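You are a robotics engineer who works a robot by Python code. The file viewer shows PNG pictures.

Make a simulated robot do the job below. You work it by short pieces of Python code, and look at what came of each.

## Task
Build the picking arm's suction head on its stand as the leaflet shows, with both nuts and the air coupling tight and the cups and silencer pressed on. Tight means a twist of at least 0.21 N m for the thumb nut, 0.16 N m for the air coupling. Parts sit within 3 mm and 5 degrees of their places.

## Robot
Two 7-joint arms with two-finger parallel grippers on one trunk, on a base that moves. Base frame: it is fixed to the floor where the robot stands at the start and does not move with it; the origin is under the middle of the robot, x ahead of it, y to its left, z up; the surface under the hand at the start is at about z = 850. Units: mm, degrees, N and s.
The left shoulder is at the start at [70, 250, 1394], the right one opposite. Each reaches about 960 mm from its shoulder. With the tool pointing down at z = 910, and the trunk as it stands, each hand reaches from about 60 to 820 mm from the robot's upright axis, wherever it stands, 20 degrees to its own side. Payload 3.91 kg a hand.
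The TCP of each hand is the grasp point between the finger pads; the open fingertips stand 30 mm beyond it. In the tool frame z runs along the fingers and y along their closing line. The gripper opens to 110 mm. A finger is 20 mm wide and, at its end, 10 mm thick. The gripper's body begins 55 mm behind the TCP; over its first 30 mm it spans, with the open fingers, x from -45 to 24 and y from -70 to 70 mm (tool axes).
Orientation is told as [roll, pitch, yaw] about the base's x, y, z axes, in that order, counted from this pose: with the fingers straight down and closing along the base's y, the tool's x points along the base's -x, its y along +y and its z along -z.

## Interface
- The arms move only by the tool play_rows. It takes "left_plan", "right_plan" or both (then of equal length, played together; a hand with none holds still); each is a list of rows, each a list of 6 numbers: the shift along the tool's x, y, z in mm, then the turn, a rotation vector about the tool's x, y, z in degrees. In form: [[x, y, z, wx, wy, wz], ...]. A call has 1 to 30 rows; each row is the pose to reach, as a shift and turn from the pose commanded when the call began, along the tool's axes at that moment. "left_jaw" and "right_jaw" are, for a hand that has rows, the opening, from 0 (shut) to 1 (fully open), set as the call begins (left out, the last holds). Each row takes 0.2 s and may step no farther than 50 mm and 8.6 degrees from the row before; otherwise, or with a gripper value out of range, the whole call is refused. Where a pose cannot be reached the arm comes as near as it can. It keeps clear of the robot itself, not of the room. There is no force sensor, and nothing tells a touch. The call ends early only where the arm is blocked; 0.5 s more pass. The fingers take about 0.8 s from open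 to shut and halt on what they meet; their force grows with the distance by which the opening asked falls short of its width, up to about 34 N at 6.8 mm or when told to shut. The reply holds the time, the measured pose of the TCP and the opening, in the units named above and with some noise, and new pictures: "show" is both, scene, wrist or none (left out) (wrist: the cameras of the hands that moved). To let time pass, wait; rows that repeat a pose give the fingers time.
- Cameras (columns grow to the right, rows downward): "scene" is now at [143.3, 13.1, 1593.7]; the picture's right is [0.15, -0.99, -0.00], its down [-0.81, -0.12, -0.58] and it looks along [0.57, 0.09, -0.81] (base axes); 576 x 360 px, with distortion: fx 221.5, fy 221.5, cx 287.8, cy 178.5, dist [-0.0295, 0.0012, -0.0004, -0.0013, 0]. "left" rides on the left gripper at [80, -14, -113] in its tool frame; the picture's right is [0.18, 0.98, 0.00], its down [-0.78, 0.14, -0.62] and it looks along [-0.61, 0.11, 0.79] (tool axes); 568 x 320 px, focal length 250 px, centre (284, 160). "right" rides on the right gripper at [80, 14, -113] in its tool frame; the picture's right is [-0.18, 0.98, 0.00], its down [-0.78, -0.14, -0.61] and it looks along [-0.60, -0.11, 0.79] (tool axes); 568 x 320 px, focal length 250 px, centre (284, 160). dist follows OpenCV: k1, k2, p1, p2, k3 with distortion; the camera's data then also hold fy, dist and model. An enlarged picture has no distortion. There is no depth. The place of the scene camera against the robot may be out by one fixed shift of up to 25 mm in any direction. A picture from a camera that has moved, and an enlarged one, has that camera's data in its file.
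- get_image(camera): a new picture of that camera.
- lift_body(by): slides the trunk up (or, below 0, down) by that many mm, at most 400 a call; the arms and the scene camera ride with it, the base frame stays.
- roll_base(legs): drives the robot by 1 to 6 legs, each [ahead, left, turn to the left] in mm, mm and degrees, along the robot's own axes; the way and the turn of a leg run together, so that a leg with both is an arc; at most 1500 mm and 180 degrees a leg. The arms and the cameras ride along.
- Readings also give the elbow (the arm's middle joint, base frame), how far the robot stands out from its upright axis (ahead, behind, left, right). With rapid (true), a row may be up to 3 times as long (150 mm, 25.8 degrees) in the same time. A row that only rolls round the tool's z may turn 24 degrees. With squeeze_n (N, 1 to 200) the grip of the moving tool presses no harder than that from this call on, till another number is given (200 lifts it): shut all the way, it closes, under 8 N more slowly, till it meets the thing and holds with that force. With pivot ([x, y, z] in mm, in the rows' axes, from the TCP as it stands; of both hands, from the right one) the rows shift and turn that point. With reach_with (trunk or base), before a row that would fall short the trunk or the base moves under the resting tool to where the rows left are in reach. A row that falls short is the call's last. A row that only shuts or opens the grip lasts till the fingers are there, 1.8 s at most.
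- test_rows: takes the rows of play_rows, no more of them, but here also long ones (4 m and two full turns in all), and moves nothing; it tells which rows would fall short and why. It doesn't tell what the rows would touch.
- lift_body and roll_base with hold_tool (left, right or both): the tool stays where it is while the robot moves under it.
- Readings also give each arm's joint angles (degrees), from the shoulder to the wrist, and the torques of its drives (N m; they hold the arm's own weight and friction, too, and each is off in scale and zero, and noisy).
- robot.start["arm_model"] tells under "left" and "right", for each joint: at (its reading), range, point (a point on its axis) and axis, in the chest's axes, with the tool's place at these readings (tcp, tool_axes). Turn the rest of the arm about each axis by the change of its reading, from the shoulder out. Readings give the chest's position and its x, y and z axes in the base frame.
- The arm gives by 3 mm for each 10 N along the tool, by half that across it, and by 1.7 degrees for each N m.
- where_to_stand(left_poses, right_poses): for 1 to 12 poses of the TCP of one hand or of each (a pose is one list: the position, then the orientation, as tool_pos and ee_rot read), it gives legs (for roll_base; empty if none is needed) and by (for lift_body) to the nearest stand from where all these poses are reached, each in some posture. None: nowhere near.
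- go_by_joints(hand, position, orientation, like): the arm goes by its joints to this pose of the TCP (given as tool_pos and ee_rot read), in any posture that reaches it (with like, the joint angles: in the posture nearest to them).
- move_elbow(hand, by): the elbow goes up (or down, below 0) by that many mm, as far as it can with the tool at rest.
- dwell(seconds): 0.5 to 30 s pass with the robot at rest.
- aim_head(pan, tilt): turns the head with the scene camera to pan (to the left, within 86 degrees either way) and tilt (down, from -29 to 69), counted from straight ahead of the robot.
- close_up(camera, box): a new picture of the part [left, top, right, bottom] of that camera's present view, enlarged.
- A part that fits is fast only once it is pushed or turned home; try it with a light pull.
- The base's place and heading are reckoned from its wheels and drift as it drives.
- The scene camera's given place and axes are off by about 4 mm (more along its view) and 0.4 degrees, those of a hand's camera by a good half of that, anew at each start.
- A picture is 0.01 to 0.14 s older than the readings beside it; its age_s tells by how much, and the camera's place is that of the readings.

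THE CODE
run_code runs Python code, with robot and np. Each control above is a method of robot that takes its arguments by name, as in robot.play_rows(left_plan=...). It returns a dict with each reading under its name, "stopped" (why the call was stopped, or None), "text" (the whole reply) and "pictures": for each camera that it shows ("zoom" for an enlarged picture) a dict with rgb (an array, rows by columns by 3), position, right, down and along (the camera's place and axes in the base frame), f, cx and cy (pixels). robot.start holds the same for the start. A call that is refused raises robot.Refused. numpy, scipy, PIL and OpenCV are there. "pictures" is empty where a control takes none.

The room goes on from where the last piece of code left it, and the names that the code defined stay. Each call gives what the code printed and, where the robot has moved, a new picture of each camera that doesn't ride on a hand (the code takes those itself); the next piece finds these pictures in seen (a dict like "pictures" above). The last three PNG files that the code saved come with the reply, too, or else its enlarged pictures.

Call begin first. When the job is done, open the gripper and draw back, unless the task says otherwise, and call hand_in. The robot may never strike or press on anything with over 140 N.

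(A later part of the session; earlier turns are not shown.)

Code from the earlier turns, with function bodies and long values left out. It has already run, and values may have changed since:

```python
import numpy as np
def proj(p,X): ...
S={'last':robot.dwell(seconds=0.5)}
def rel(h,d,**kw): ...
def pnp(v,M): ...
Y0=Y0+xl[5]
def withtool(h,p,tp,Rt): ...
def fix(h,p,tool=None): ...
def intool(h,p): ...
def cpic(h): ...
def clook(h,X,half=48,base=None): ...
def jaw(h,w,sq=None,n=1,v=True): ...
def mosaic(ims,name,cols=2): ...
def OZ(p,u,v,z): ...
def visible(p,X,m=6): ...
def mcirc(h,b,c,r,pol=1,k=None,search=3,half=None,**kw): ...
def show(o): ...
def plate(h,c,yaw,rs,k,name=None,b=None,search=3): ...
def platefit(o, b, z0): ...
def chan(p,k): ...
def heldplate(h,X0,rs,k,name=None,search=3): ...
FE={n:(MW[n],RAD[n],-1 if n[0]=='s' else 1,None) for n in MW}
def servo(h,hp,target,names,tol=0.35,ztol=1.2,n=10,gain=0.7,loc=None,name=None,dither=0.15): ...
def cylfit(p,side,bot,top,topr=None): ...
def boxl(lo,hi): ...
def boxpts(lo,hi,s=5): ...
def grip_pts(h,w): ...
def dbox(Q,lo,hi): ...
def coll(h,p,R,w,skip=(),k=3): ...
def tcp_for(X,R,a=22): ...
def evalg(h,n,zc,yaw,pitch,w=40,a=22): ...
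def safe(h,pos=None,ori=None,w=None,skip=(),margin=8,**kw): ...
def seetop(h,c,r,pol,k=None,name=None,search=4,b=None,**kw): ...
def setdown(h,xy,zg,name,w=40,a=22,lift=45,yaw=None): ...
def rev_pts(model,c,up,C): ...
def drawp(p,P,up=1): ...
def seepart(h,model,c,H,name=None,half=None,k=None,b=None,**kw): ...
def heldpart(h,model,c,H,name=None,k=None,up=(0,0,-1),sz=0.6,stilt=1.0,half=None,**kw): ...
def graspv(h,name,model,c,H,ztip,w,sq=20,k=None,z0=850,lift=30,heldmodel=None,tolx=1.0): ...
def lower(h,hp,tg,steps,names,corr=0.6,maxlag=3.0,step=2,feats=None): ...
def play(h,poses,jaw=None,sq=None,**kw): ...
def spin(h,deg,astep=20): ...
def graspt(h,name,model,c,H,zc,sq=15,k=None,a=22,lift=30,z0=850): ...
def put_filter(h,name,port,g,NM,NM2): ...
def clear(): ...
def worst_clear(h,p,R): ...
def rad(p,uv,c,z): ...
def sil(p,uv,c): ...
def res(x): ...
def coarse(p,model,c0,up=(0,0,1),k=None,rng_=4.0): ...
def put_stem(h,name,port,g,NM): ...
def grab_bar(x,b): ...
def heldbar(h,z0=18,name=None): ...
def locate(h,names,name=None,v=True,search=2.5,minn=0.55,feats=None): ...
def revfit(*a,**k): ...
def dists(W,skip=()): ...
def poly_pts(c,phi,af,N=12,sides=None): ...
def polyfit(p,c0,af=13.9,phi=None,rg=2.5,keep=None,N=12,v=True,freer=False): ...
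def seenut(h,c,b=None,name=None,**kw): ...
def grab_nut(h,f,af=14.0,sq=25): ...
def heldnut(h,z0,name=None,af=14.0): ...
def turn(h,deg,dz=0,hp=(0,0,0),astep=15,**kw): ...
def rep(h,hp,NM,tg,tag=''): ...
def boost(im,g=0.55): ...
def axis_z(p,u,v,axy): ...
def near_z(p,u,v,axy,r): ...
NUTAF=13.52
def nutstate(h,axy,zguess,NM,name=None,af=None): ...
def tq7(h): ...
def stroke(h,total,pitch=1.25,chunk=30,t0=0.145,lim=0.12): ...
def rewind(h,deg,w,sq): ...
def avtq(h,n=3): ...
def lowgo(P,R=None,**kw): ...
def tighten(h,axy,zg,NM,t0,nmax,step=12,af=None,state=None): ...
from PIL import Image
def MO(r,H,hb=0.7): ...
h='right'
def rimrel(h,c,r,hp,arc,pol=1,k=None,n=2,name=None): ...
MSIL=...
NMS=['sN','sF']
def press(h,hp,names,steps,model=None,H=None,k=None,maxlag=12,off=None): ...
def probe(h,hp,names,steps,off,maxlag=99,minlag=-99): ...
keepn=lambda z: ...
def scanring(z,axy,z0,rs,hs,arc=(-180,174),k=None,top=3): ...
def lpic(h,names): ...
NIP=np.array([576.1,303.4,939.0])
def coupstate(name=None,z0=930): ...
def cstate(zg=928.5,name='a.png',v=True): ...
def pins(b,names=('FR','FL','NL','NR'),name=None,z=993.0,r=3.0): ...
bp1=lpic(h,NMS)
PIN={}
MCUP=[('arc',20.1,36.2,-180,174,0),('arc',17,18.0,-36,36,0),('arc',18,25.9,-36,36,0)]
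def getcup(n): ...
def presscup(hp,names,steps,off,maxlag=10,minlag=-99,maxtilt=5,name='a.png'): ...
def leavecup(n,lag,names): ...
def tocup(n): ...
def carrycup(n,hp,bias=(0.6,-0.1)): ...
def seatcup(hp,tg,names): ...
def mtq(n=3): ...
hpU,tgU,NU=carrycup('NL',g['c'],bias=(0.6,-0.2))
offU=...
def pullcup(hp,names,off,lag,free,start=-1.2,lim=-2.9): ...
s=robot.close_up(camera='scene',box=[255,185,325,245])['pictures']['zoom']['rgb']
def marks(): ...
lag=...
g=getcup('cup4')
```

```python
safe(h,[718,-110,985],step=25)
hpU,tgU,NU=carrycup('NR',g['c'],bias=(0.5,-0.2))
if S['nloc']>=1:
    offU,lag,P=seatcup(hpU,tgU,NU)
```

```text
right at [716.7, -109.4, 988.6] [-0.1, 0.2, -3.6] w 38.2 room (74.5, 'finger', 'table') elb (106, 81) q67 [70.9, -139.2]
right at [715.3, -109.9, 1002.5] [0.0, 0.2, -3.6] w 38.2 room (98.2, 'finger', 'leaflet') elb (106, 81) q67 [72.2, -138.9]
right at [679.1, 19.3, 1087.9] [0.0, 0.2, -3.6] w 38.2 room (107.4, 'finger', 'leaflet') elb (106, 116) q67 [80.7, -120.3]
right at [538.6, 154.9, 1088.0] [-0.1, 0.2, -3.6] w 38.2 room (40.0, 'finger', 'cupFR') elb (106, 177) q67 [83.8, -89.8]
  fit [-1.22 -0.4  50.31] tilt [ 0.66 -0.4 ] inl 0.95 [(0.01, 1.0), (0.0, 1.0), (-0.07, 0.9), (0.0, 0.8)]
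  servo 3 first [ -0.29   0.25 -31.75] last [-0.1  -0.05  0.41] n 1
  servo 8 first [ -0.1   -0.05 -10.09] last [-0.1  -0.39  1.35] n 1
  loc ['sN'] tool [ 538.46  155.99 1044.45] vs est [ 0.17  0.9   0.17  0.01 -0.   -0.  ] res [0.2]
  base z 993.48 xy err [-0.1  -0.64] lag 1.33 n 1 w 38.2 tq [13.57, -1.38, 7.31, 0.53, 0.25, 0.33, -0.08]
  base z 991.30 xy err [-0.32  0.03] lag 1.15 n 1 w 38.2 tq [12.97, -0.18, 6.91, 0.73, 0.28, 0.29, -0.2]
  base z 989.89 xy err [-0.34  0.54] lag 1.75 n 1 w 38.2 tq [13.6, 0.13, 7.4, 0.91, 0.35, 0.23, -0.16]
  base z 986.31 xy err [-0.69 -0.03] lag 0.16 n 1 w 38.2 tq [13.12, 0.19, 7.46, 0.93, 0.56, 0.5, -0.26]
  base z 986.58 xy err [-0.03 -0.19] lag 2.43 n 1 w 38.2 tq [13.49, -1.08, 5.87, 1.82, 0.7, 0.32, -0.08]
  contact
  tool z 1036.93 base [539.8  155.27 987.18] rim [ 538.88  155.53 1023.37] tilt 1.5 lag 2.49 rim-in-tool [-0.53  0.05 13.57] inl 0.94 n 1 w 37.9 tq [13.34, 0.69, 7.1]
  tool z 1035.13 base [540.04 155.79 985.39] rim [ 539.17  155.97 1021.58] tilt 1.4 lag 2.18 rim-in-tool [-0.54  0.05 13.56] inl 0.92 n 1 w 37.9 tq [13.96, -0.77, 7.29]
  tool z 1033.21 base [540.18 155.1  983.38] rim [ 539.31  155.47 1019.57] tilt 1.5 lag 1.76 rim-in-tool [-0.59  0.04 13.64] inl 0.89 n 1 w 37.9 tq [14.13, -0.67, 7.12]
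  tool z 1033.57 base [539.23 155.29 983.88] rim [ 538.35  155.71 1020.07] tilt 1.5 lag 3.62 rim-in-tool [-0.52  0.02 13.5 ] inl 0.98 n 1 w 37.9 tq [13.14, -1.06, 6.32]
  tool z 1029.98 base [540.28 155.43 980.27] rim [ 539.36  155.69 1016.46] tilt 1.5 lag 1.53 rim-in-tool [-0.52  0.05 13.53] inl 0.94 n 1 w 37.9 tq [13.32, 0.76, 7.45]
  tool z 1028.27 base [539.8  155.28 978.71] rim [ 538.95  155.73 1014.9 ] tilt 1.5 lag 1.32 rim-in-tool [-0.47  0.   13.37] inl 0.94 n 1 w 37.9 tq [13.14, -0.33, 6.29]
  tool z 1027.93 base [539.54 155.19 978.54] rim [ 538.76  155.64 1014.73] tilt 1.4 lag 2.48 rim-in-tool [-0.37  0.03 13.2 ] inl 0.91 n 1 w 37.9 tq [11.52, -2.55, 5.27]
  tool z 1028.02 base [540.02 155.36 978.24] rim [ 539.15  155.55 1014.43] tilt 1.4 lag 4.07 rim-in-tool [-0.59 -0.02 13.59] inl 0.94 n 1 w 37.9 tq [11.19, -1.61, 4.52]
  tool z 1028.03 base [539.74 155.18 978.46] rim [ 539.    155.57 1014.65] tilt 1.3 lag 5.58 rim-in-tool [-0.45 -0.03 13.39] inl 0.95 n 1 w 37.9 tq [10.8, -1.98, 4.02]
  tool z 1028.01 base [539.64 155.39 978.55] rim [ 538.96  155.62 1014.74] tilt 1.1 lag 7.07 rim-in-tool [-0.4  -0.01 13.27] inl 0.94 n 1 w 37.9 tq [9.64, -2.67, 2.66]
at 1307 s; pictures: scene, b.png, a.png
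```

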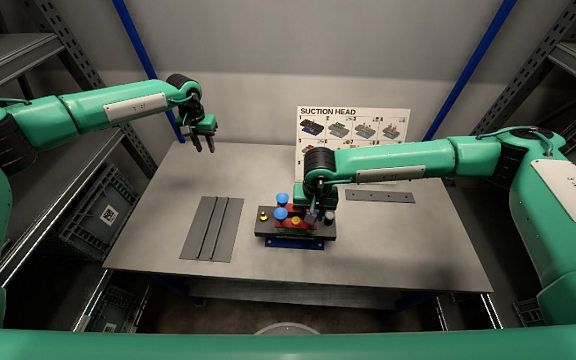

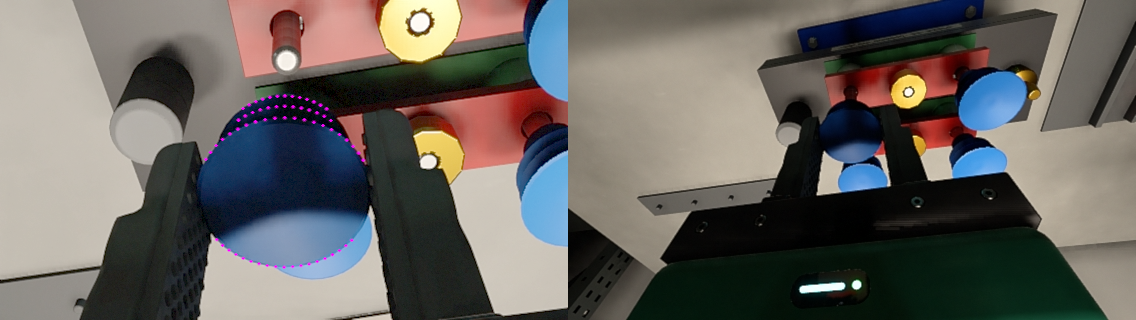

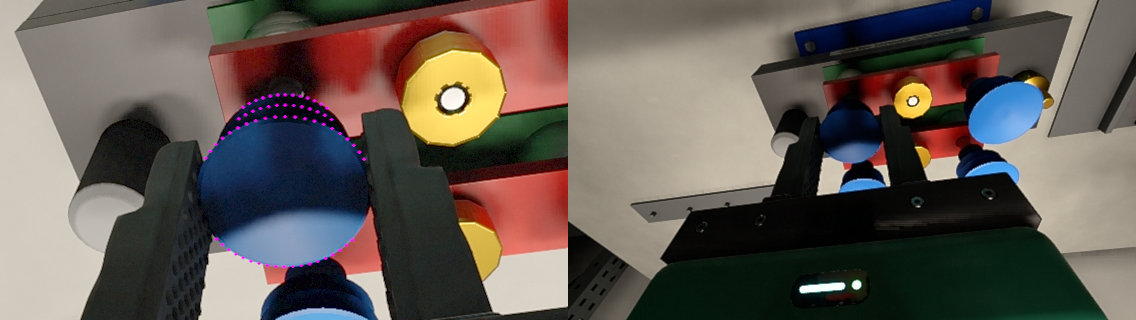

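```python
lag,P=presscup(hpU,NU,[1.5,1.5],offU,maxlag=10)
lag,P=presscup(hpU,NU,[-3,-3,-(lag-6-1.2)],offU,maxlag=99)
for i in range(5):
    lag,P=presscup(hpU,NU,[-0.6],offU,maxlag=99); t=mtq(); print(t)
    if t[0]+t[2]>13.4+7.2+2.4 or P[2]>980.6 or lag<-1.2: break
```

```text
tool z 1028.02 base [539.81 155.21 978.37] rim [ 539.07  155.58 1014.56] tilt 1.3 lag 8.58 rim-in-tool [-0.51 -0.05 13.46] inl 0.92 n 1 w 37.9 tq [9.14, -2.08, 2.07]
  tool z 1028.00 base [539.69 155.4  978.5 ] rim [ 539.    155.64 1014.69] tilt 1.2 lag 10.06 rim-in-tool [-0.44 -0.02 13.32] inl 0.95 n 1 w 37.9 tq [7.91, -2.47, 0.11]
  tool z 1028.06 base [539.81 155.37 978.4 ] rim [ 539.21  155.55 1014.59] tilt 1.0 lag 7.11 rim-in-tool [-0.51 -0.03 13.47] inl 0.98 n 1 w 37.9 tq [10.29, -1.05, 2.79]
  tool z 1028.05 base [539.74 155.36 978.52] rim [ 539.17  155.59 1014.72] tilt 1.0 lag 4.11 rim-in-tool [-0.44 -0.01 13.34] inl 0.94 n 1 w 37.9 tq [12.4, -1.21, 4.71]
  tool z 1028.76 base [540.07 155.87 979.28] rim [ 539.41  155.85 1015.47] tilt 1.0 lag 1.95 rim-in-tool [-0.38  0.02 13.29] inl 0.97 n 1 w 37.9 tq [12.5, -2.2, 6.13]
  tool z 1028.74 base [540.37 155.65 978.99] rim [ 539.61  155.77 1015.18] tilt 1.2 lag 1.33 rim-in-tool [-0.56 -0.01 13.56] inl 0.92 n 1 w 37.9 tq [13.02, 0.75, 6.39]
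[12.98  0.    5.98  0.97  0.45  0.67 -0.2 ]
  tool z 1028.73 base [540.23 155.71 979.03] rim [ 539.65  155.66 1015.22] tilt 0.9 lag 0.73 rim-in-tool [-0.53  0.04 13.51] inl 0.92 n 1 w 37.9 tq [13.77, -0.16, 5.51]
[13.15 -0.43  6.1   2.08  1.03  0.87 -0.09]
  tool z 1028.81 base [540.16 155.71 979.1 ] rim [ 539.61  155.62 1015.29] tilt 0.9 lag 0.21 rim-in-tool [-0.53  0.03 13.52] inl 0.95 n 1 w 37.9 tq [14.26, -0.03, 7.09]
[14.33 -0.24  6.87  3.01  1.2   0.89 -0.11]
  tool z 1028.91 base [540.   155.71 979.24] rim [ 539.5   155.62 1015.43] tilt 0.8 lag -0.30 rim-in-tool [-0.52  0.06 13.48] inl 0.97 n 1 w 37.9 tq [13.76, -0.88, 6.37]
[13.68 -0.63  6.84  2.83  1.25  0.87 -0.18]
  tool z 1028.98 base [539.99 155.6  979.29] rim [ 539.39  155.57 1015.48] tilt 1.0 lag -0.83 rim-in-tool [-0.52  0.03 13.5 ] inl 0.97 n 1 w 37.9 tq [14.4, -1.78, 7.72]
[14.74 -1.73  7.86  3.    1.21  0.48 -0.18]
at 1314 s; pictures: scene, a.png
```

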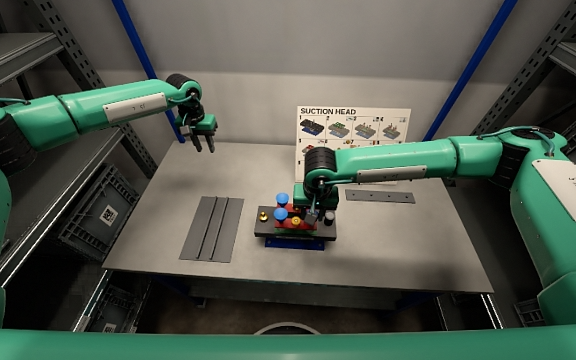

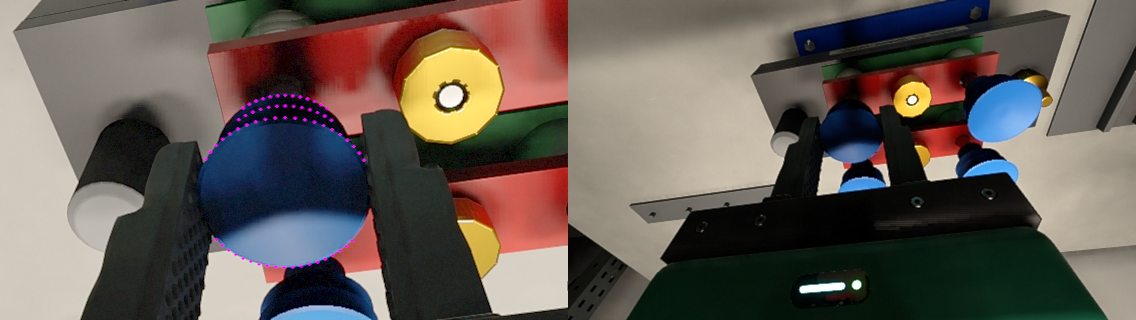

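```python
def marks():
    b=cpic(h); tp,Rt=b['tool']; out=[]
    for c,r,pol in ((FE['sN'][0],3.15,-1),):
        o,z=mcirc(h,b,c,r,pol,None,search=2.5)
        if o is None: out+=[np.nan]*2; continue
        d=Rt.T@(o['c']-b['position']); out+=list(d[:2]/d[2]*160)
    return np.round(out,2), S['last'][h+'_tool_pos']
print(marks())
for dz in (2.3,3,3,2.5,-2.5,-3,-2,-1.2,-1,-0.8,-0.5):
    rel(h,[0,0,-dz],step=2,v=False); lag+=dz; t=S['last'][h+'_joint torques']; print(round(lag,1),*marks(),round(t[0]+t[2],1))
print(mtq())
mosaic([cpic(h)['rgb']],'a.png')
```

```text
(array([-79.23,  27.45]), [538.4, 155.1, 1028.5])
1.5 [-79.26  27.47] [538.3, 155.1, 1028.5] 18.8
4.5 [-79.26  27.48] [538.3, 155.1, 1028.5] 15.6
7.5 [-79.26  27.43] [538.3, 155.2, 1028.5] 12.2
10.0 [-79.26  27.4 ] [538.3, 155.2, 1028.5] 7.9
7.5 [-79.22  27.41] [538.3, 155.2, 1028.5] 12.1
4.5 [-79.24  27.42] [538.3, 155.2, 1028.5] 14.9
2.5 [-79.25  27.42] [538.3, 155.2, 1028.5] 18.8
1.3 [-79.29  27.44] [538.3, 155.1, 1028.5] 19.3
0.3 [-79.32  27.45] [538.3, 155.1, 1028.5] 21.9
-0.5 [-79.35  27.46] [538.2, 155.1, 1028.5] 21.1
-1.0 [-79.38  27.47] [538.2, 155.2, 1028.5] 23.4
[14.44 -2.33  8.59  3.12  1.35  0.4  -0.22]
at 1320 s; pictures: scene, a.png
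```

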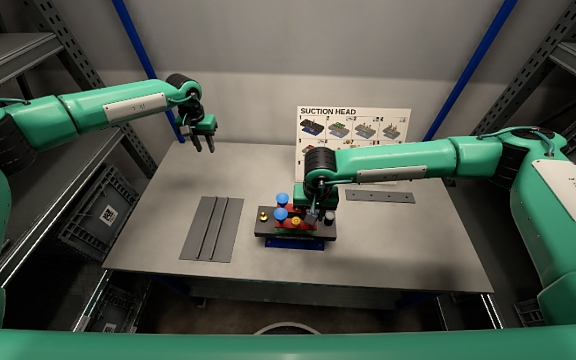

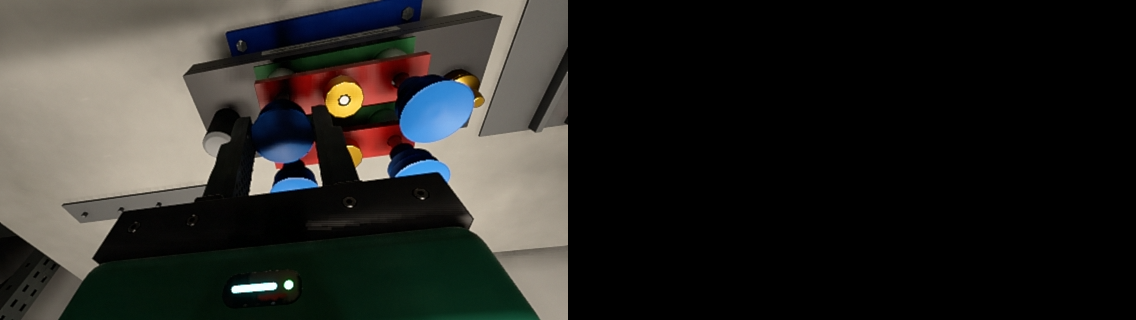

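```python
leavecup('NR',lag-1.3,NU)
safe(h,[580,199,1110],[0,0,Y0],step=15,jaw=100)
bF=lpic(h,NMS); ims=[]
for n in ('FR','FL','NL','NR'):
    f=seepart(h,MCUP[:1],np.r_[PIN[n][:2],978.5],36,half=75,b=bF,sz=1.5,stilt=3,v=False); rim=f['c']+36.2*f['up']; print(n,'rim',rim,'vs port',rim[:2]-FE['h'+n][0][:2],'tilt',f['tilt'],'inl',round(f['inl'],2)); ims.append(f['im'])
for nm in ('sN','sF'):
    c=FE[nm][0]*[1,1,0]+[0,0,979]; z_=clook(h,c,48,bF); f=polyfit(z_,c,af=NUTAF); ims.append(drawp(z_,f['P']))
mosaic(ims,'a.png'); Image.fromarray(bF['rgb']).resize((1136,640),Image.LANCZOS).save('c.png')
```

```text
loc ['sN'] tool [ 538.2   155.81 1088.  ] vs est [ 0.49 -0.66  0.11 -0.01 -0.01 -0.01] res [0.2]
  fit [539.78 155.28 979.24] tilt [ 0.41 -0.28] inl 0.97 [(-0.02, 1.0), (0.03, 1.0), (-0.03, 0.8)]
  cup NR base [539.78 155.28 979.24] vs pin [0.51 0.04] tilt [ 0.41 -0.28]
right at [579.5, 198.9, 1112.5] [0.0, 0.0, -3.7] w 99.3 room (44.2, 'finger', 'cupNL') elb (105, 227) q67 [85.6, -92.3]
  loc ['sN', 'sF'] tool [ 579.44  199.62 1112.19] vs est [ 0.38  0.53  0.28  0.02 -0.02 -0.01] res [0.3 0.3]
FR rim [ 593.67  151.59 1013.44] vs port [ 0.15 -0.45] tilt [ 0.37 -0.01] inl 0.98
FL rim [ 599.97  241.61 1013.42] vs port [ 0.73 -0.24] tilt [ 0.32 -0.38] inl 1.0
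NL rim [ 544.95  245.51 1014.64] vs port [-0.4   0.22] tilt [ 0.52 -0.84] inl 0.87
NR rim [ 539.5   155.08 1014.33] vs port [-0.13 -0.39] tilt [0.94 0.18] inl 0.9
  poly [542.56 200.39 979.  ] phi 9.8 af 13.44 inl 0.86
  poly [596.41 196.85 979.  ] phi 16.7 af 13.23 inl 0.65
at 1325 s; pictures: scene, b.png, a.png, c.png
```

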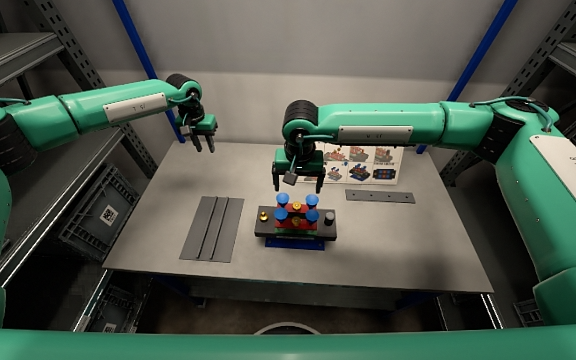

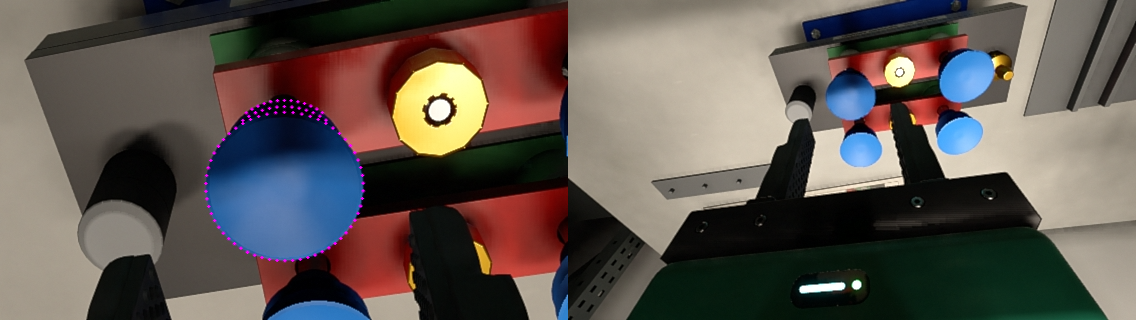

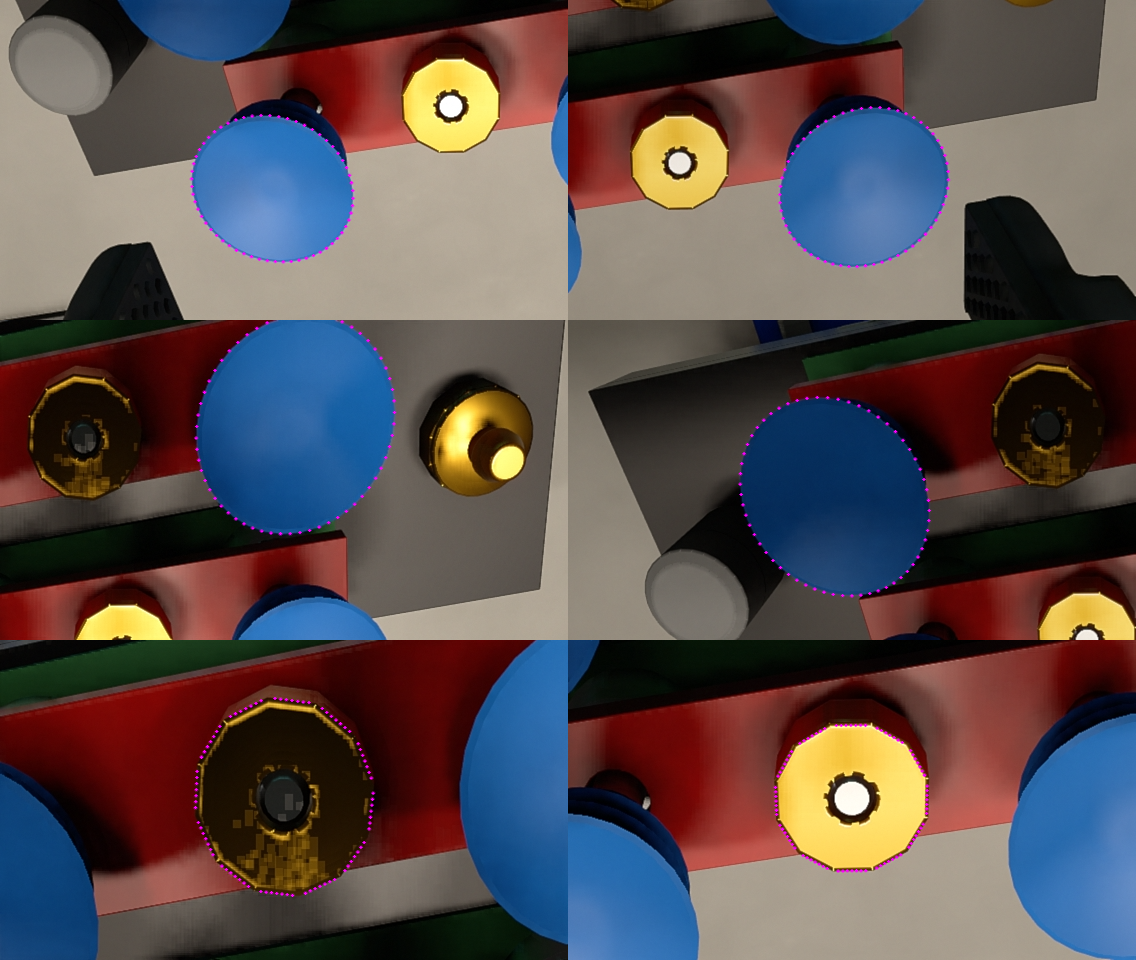

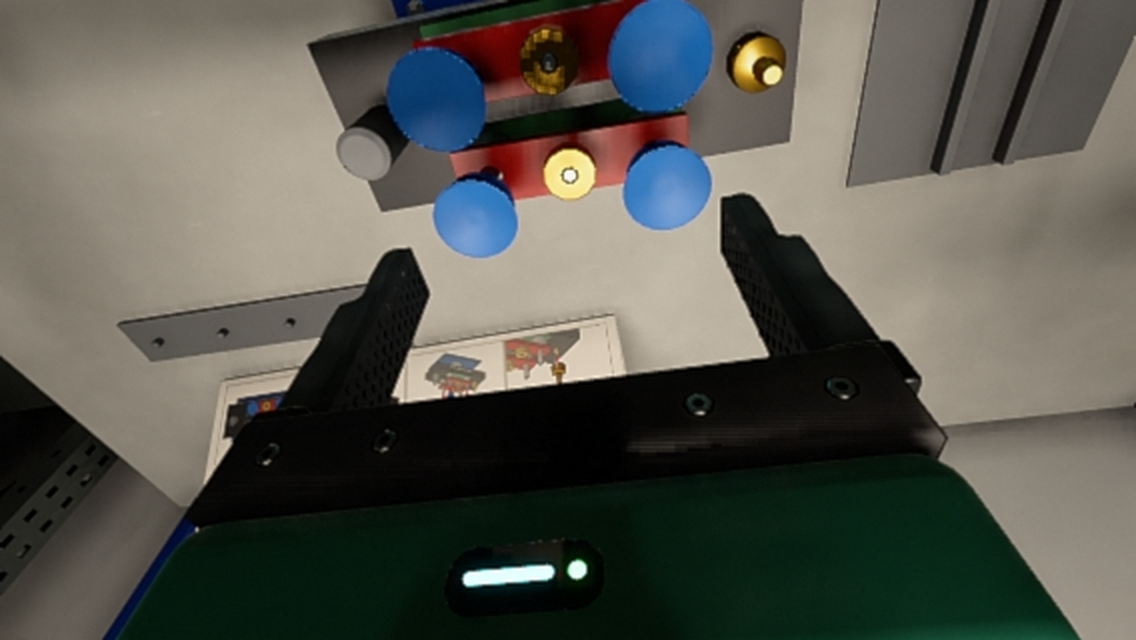

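```python
for nm in ('sN','sF'):
    c=FE[nm][0]*[1,1,0]+[0,0,979]; print('earlier',nm,end=''); polyfit(bp1,c,af=NUTAF)
o,z1=mcirc(h,bF,np.r_[NIP[:2],964.5],3.9,-1,None); X=axis_z(z1,*proj(z1,o['c']),NIP[:2]); print('coupling top',show(o),X)
f=seepart(h,MSIL,[563,94,928],44,b=bF,sz=1.0,stilt=3,half=60); print('silencer',f['c'],f['tilt'])
safe(h,[700,0,1120],step=25,jaw=110)
safe(h,[720,-50,1120],step=25)
jaw('left',110)
print(clear())
s=robot.get_image(camera='scene')['pictures']['scene']
Image.fromarray(s['rgb']).resize((1152,720),Image.LANCZOS).save('a.png')
s=robot.close_up(camera='scene',box=[246,184,346,254])['pictures']['zoom']['rgb']; Image.fromarray(s).resize((s.shape[1]*2,s.shape[0]*2),Image.LANCZOS).save('b.png')
s0=robot.start['pictures']['scene']['rgb']; Image.fromarray(s0).resize((1152,720),Image.LANCZOS).save('c.png')
```

```text
earlier sN  poly [542.73 200.36 979.  ] phi 7.8 af 13.19 inl 0.48
earlier sF  poly [595.96 197.18 979.  ] phi 17.3 af 13.61 inl 0.39
coupling top [576.29 303.33 964.5 ] r 3.99 rms 0.07 n 1.00 [576.23 303.28 964.6 ]
  fit [563.77  92.53 927.04] tilt [ 0.53 -0.87] inl 0.93 [(-0.04, 0.7), (0.02, 1.0), (0.04, 1.0), (-0.0, 1.0), (-0.0, 1.0)]
silencer [563.77  92.53 927.04] [ 0.53 -0.87]
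right at [699.0, 1.4, 1122.3] [0.1, 0.1, -3.7] w 109.5 room (65.5, 'finger', 'cupFL') elb (106, 111) q67 [84.4, -124.1]
right at [718.6, -49.5, 1121.7] [0.1, 0.1, -3.7] w 109.5 room (143.9, 'finger', 'cupFR') elb (104, 96) q67 [83.7, -131.5]
left t 1330.5 pos [767.8, 500.7, 1080.9] rot [0.0, 0.0, -3.5] w 110.1 err [-2.2  0.7  0.9] [-0.    0.    0.15] q [86.4, 38.3, -99.5, 76.2, -90.1, 77.7, -145.6]
(105, 96)
at 1331 s; pictures: scene, a.png, b.png, c.png
```

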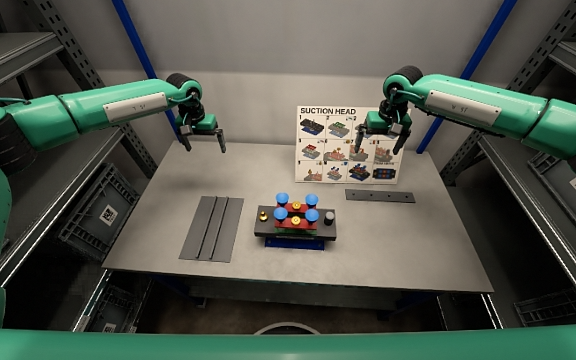

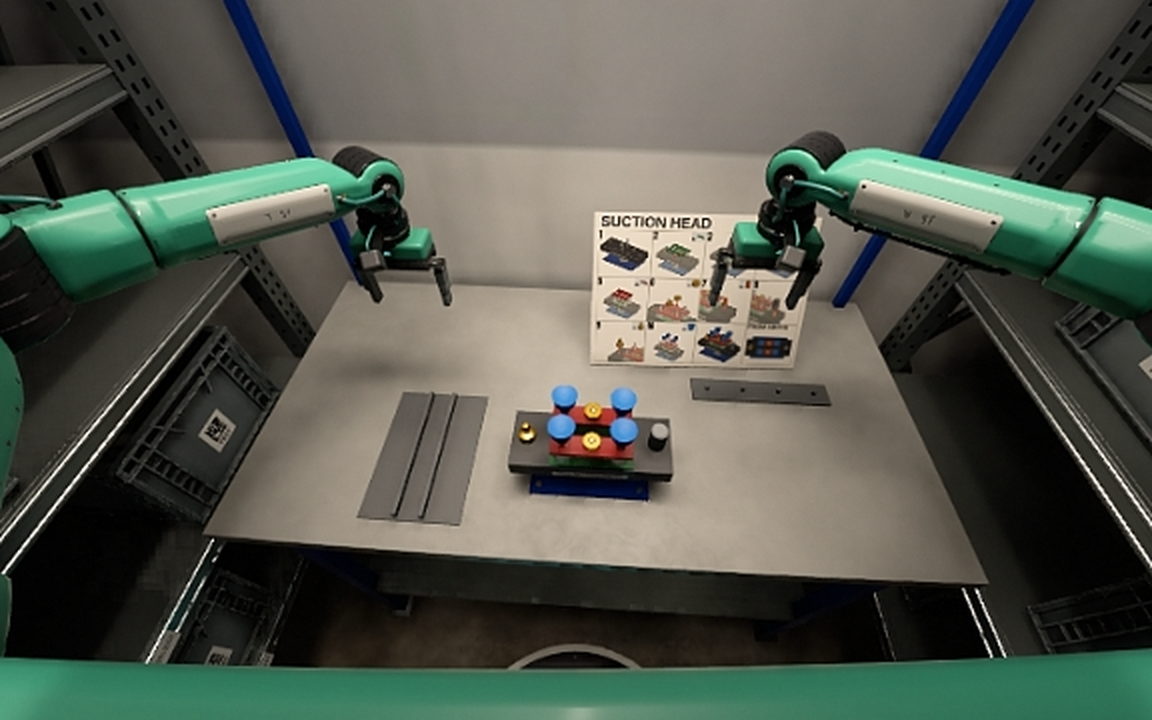

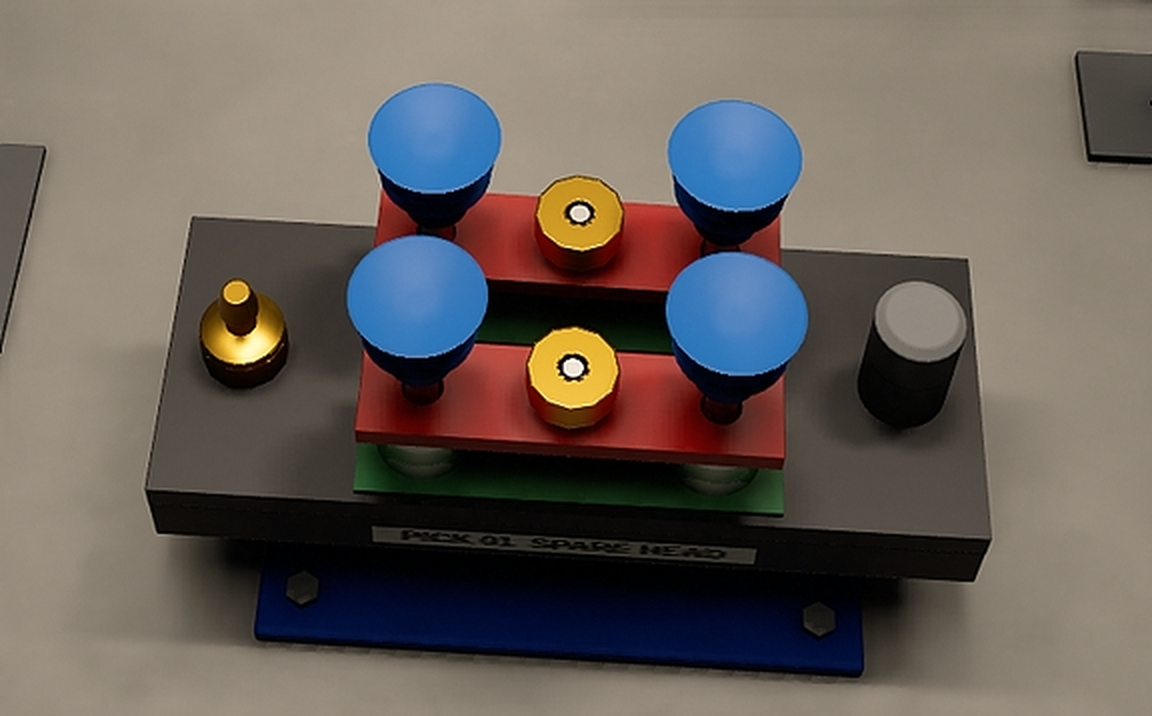

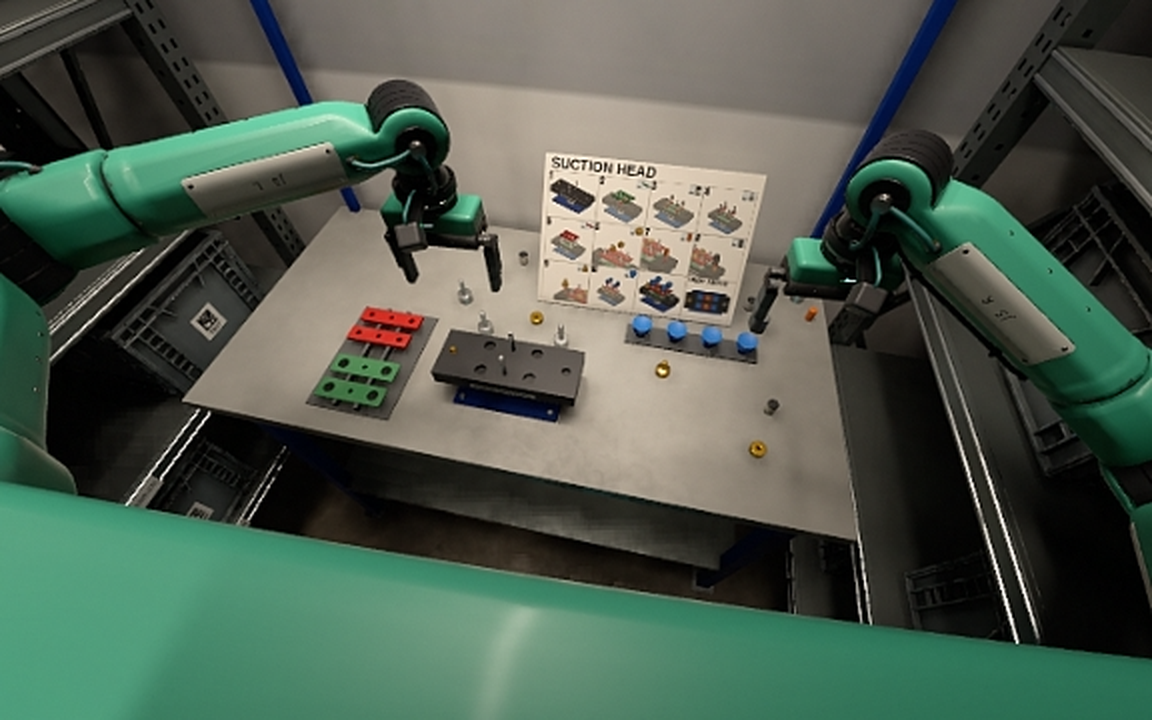

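Request:
hand_in()

```text
Handed in.
```

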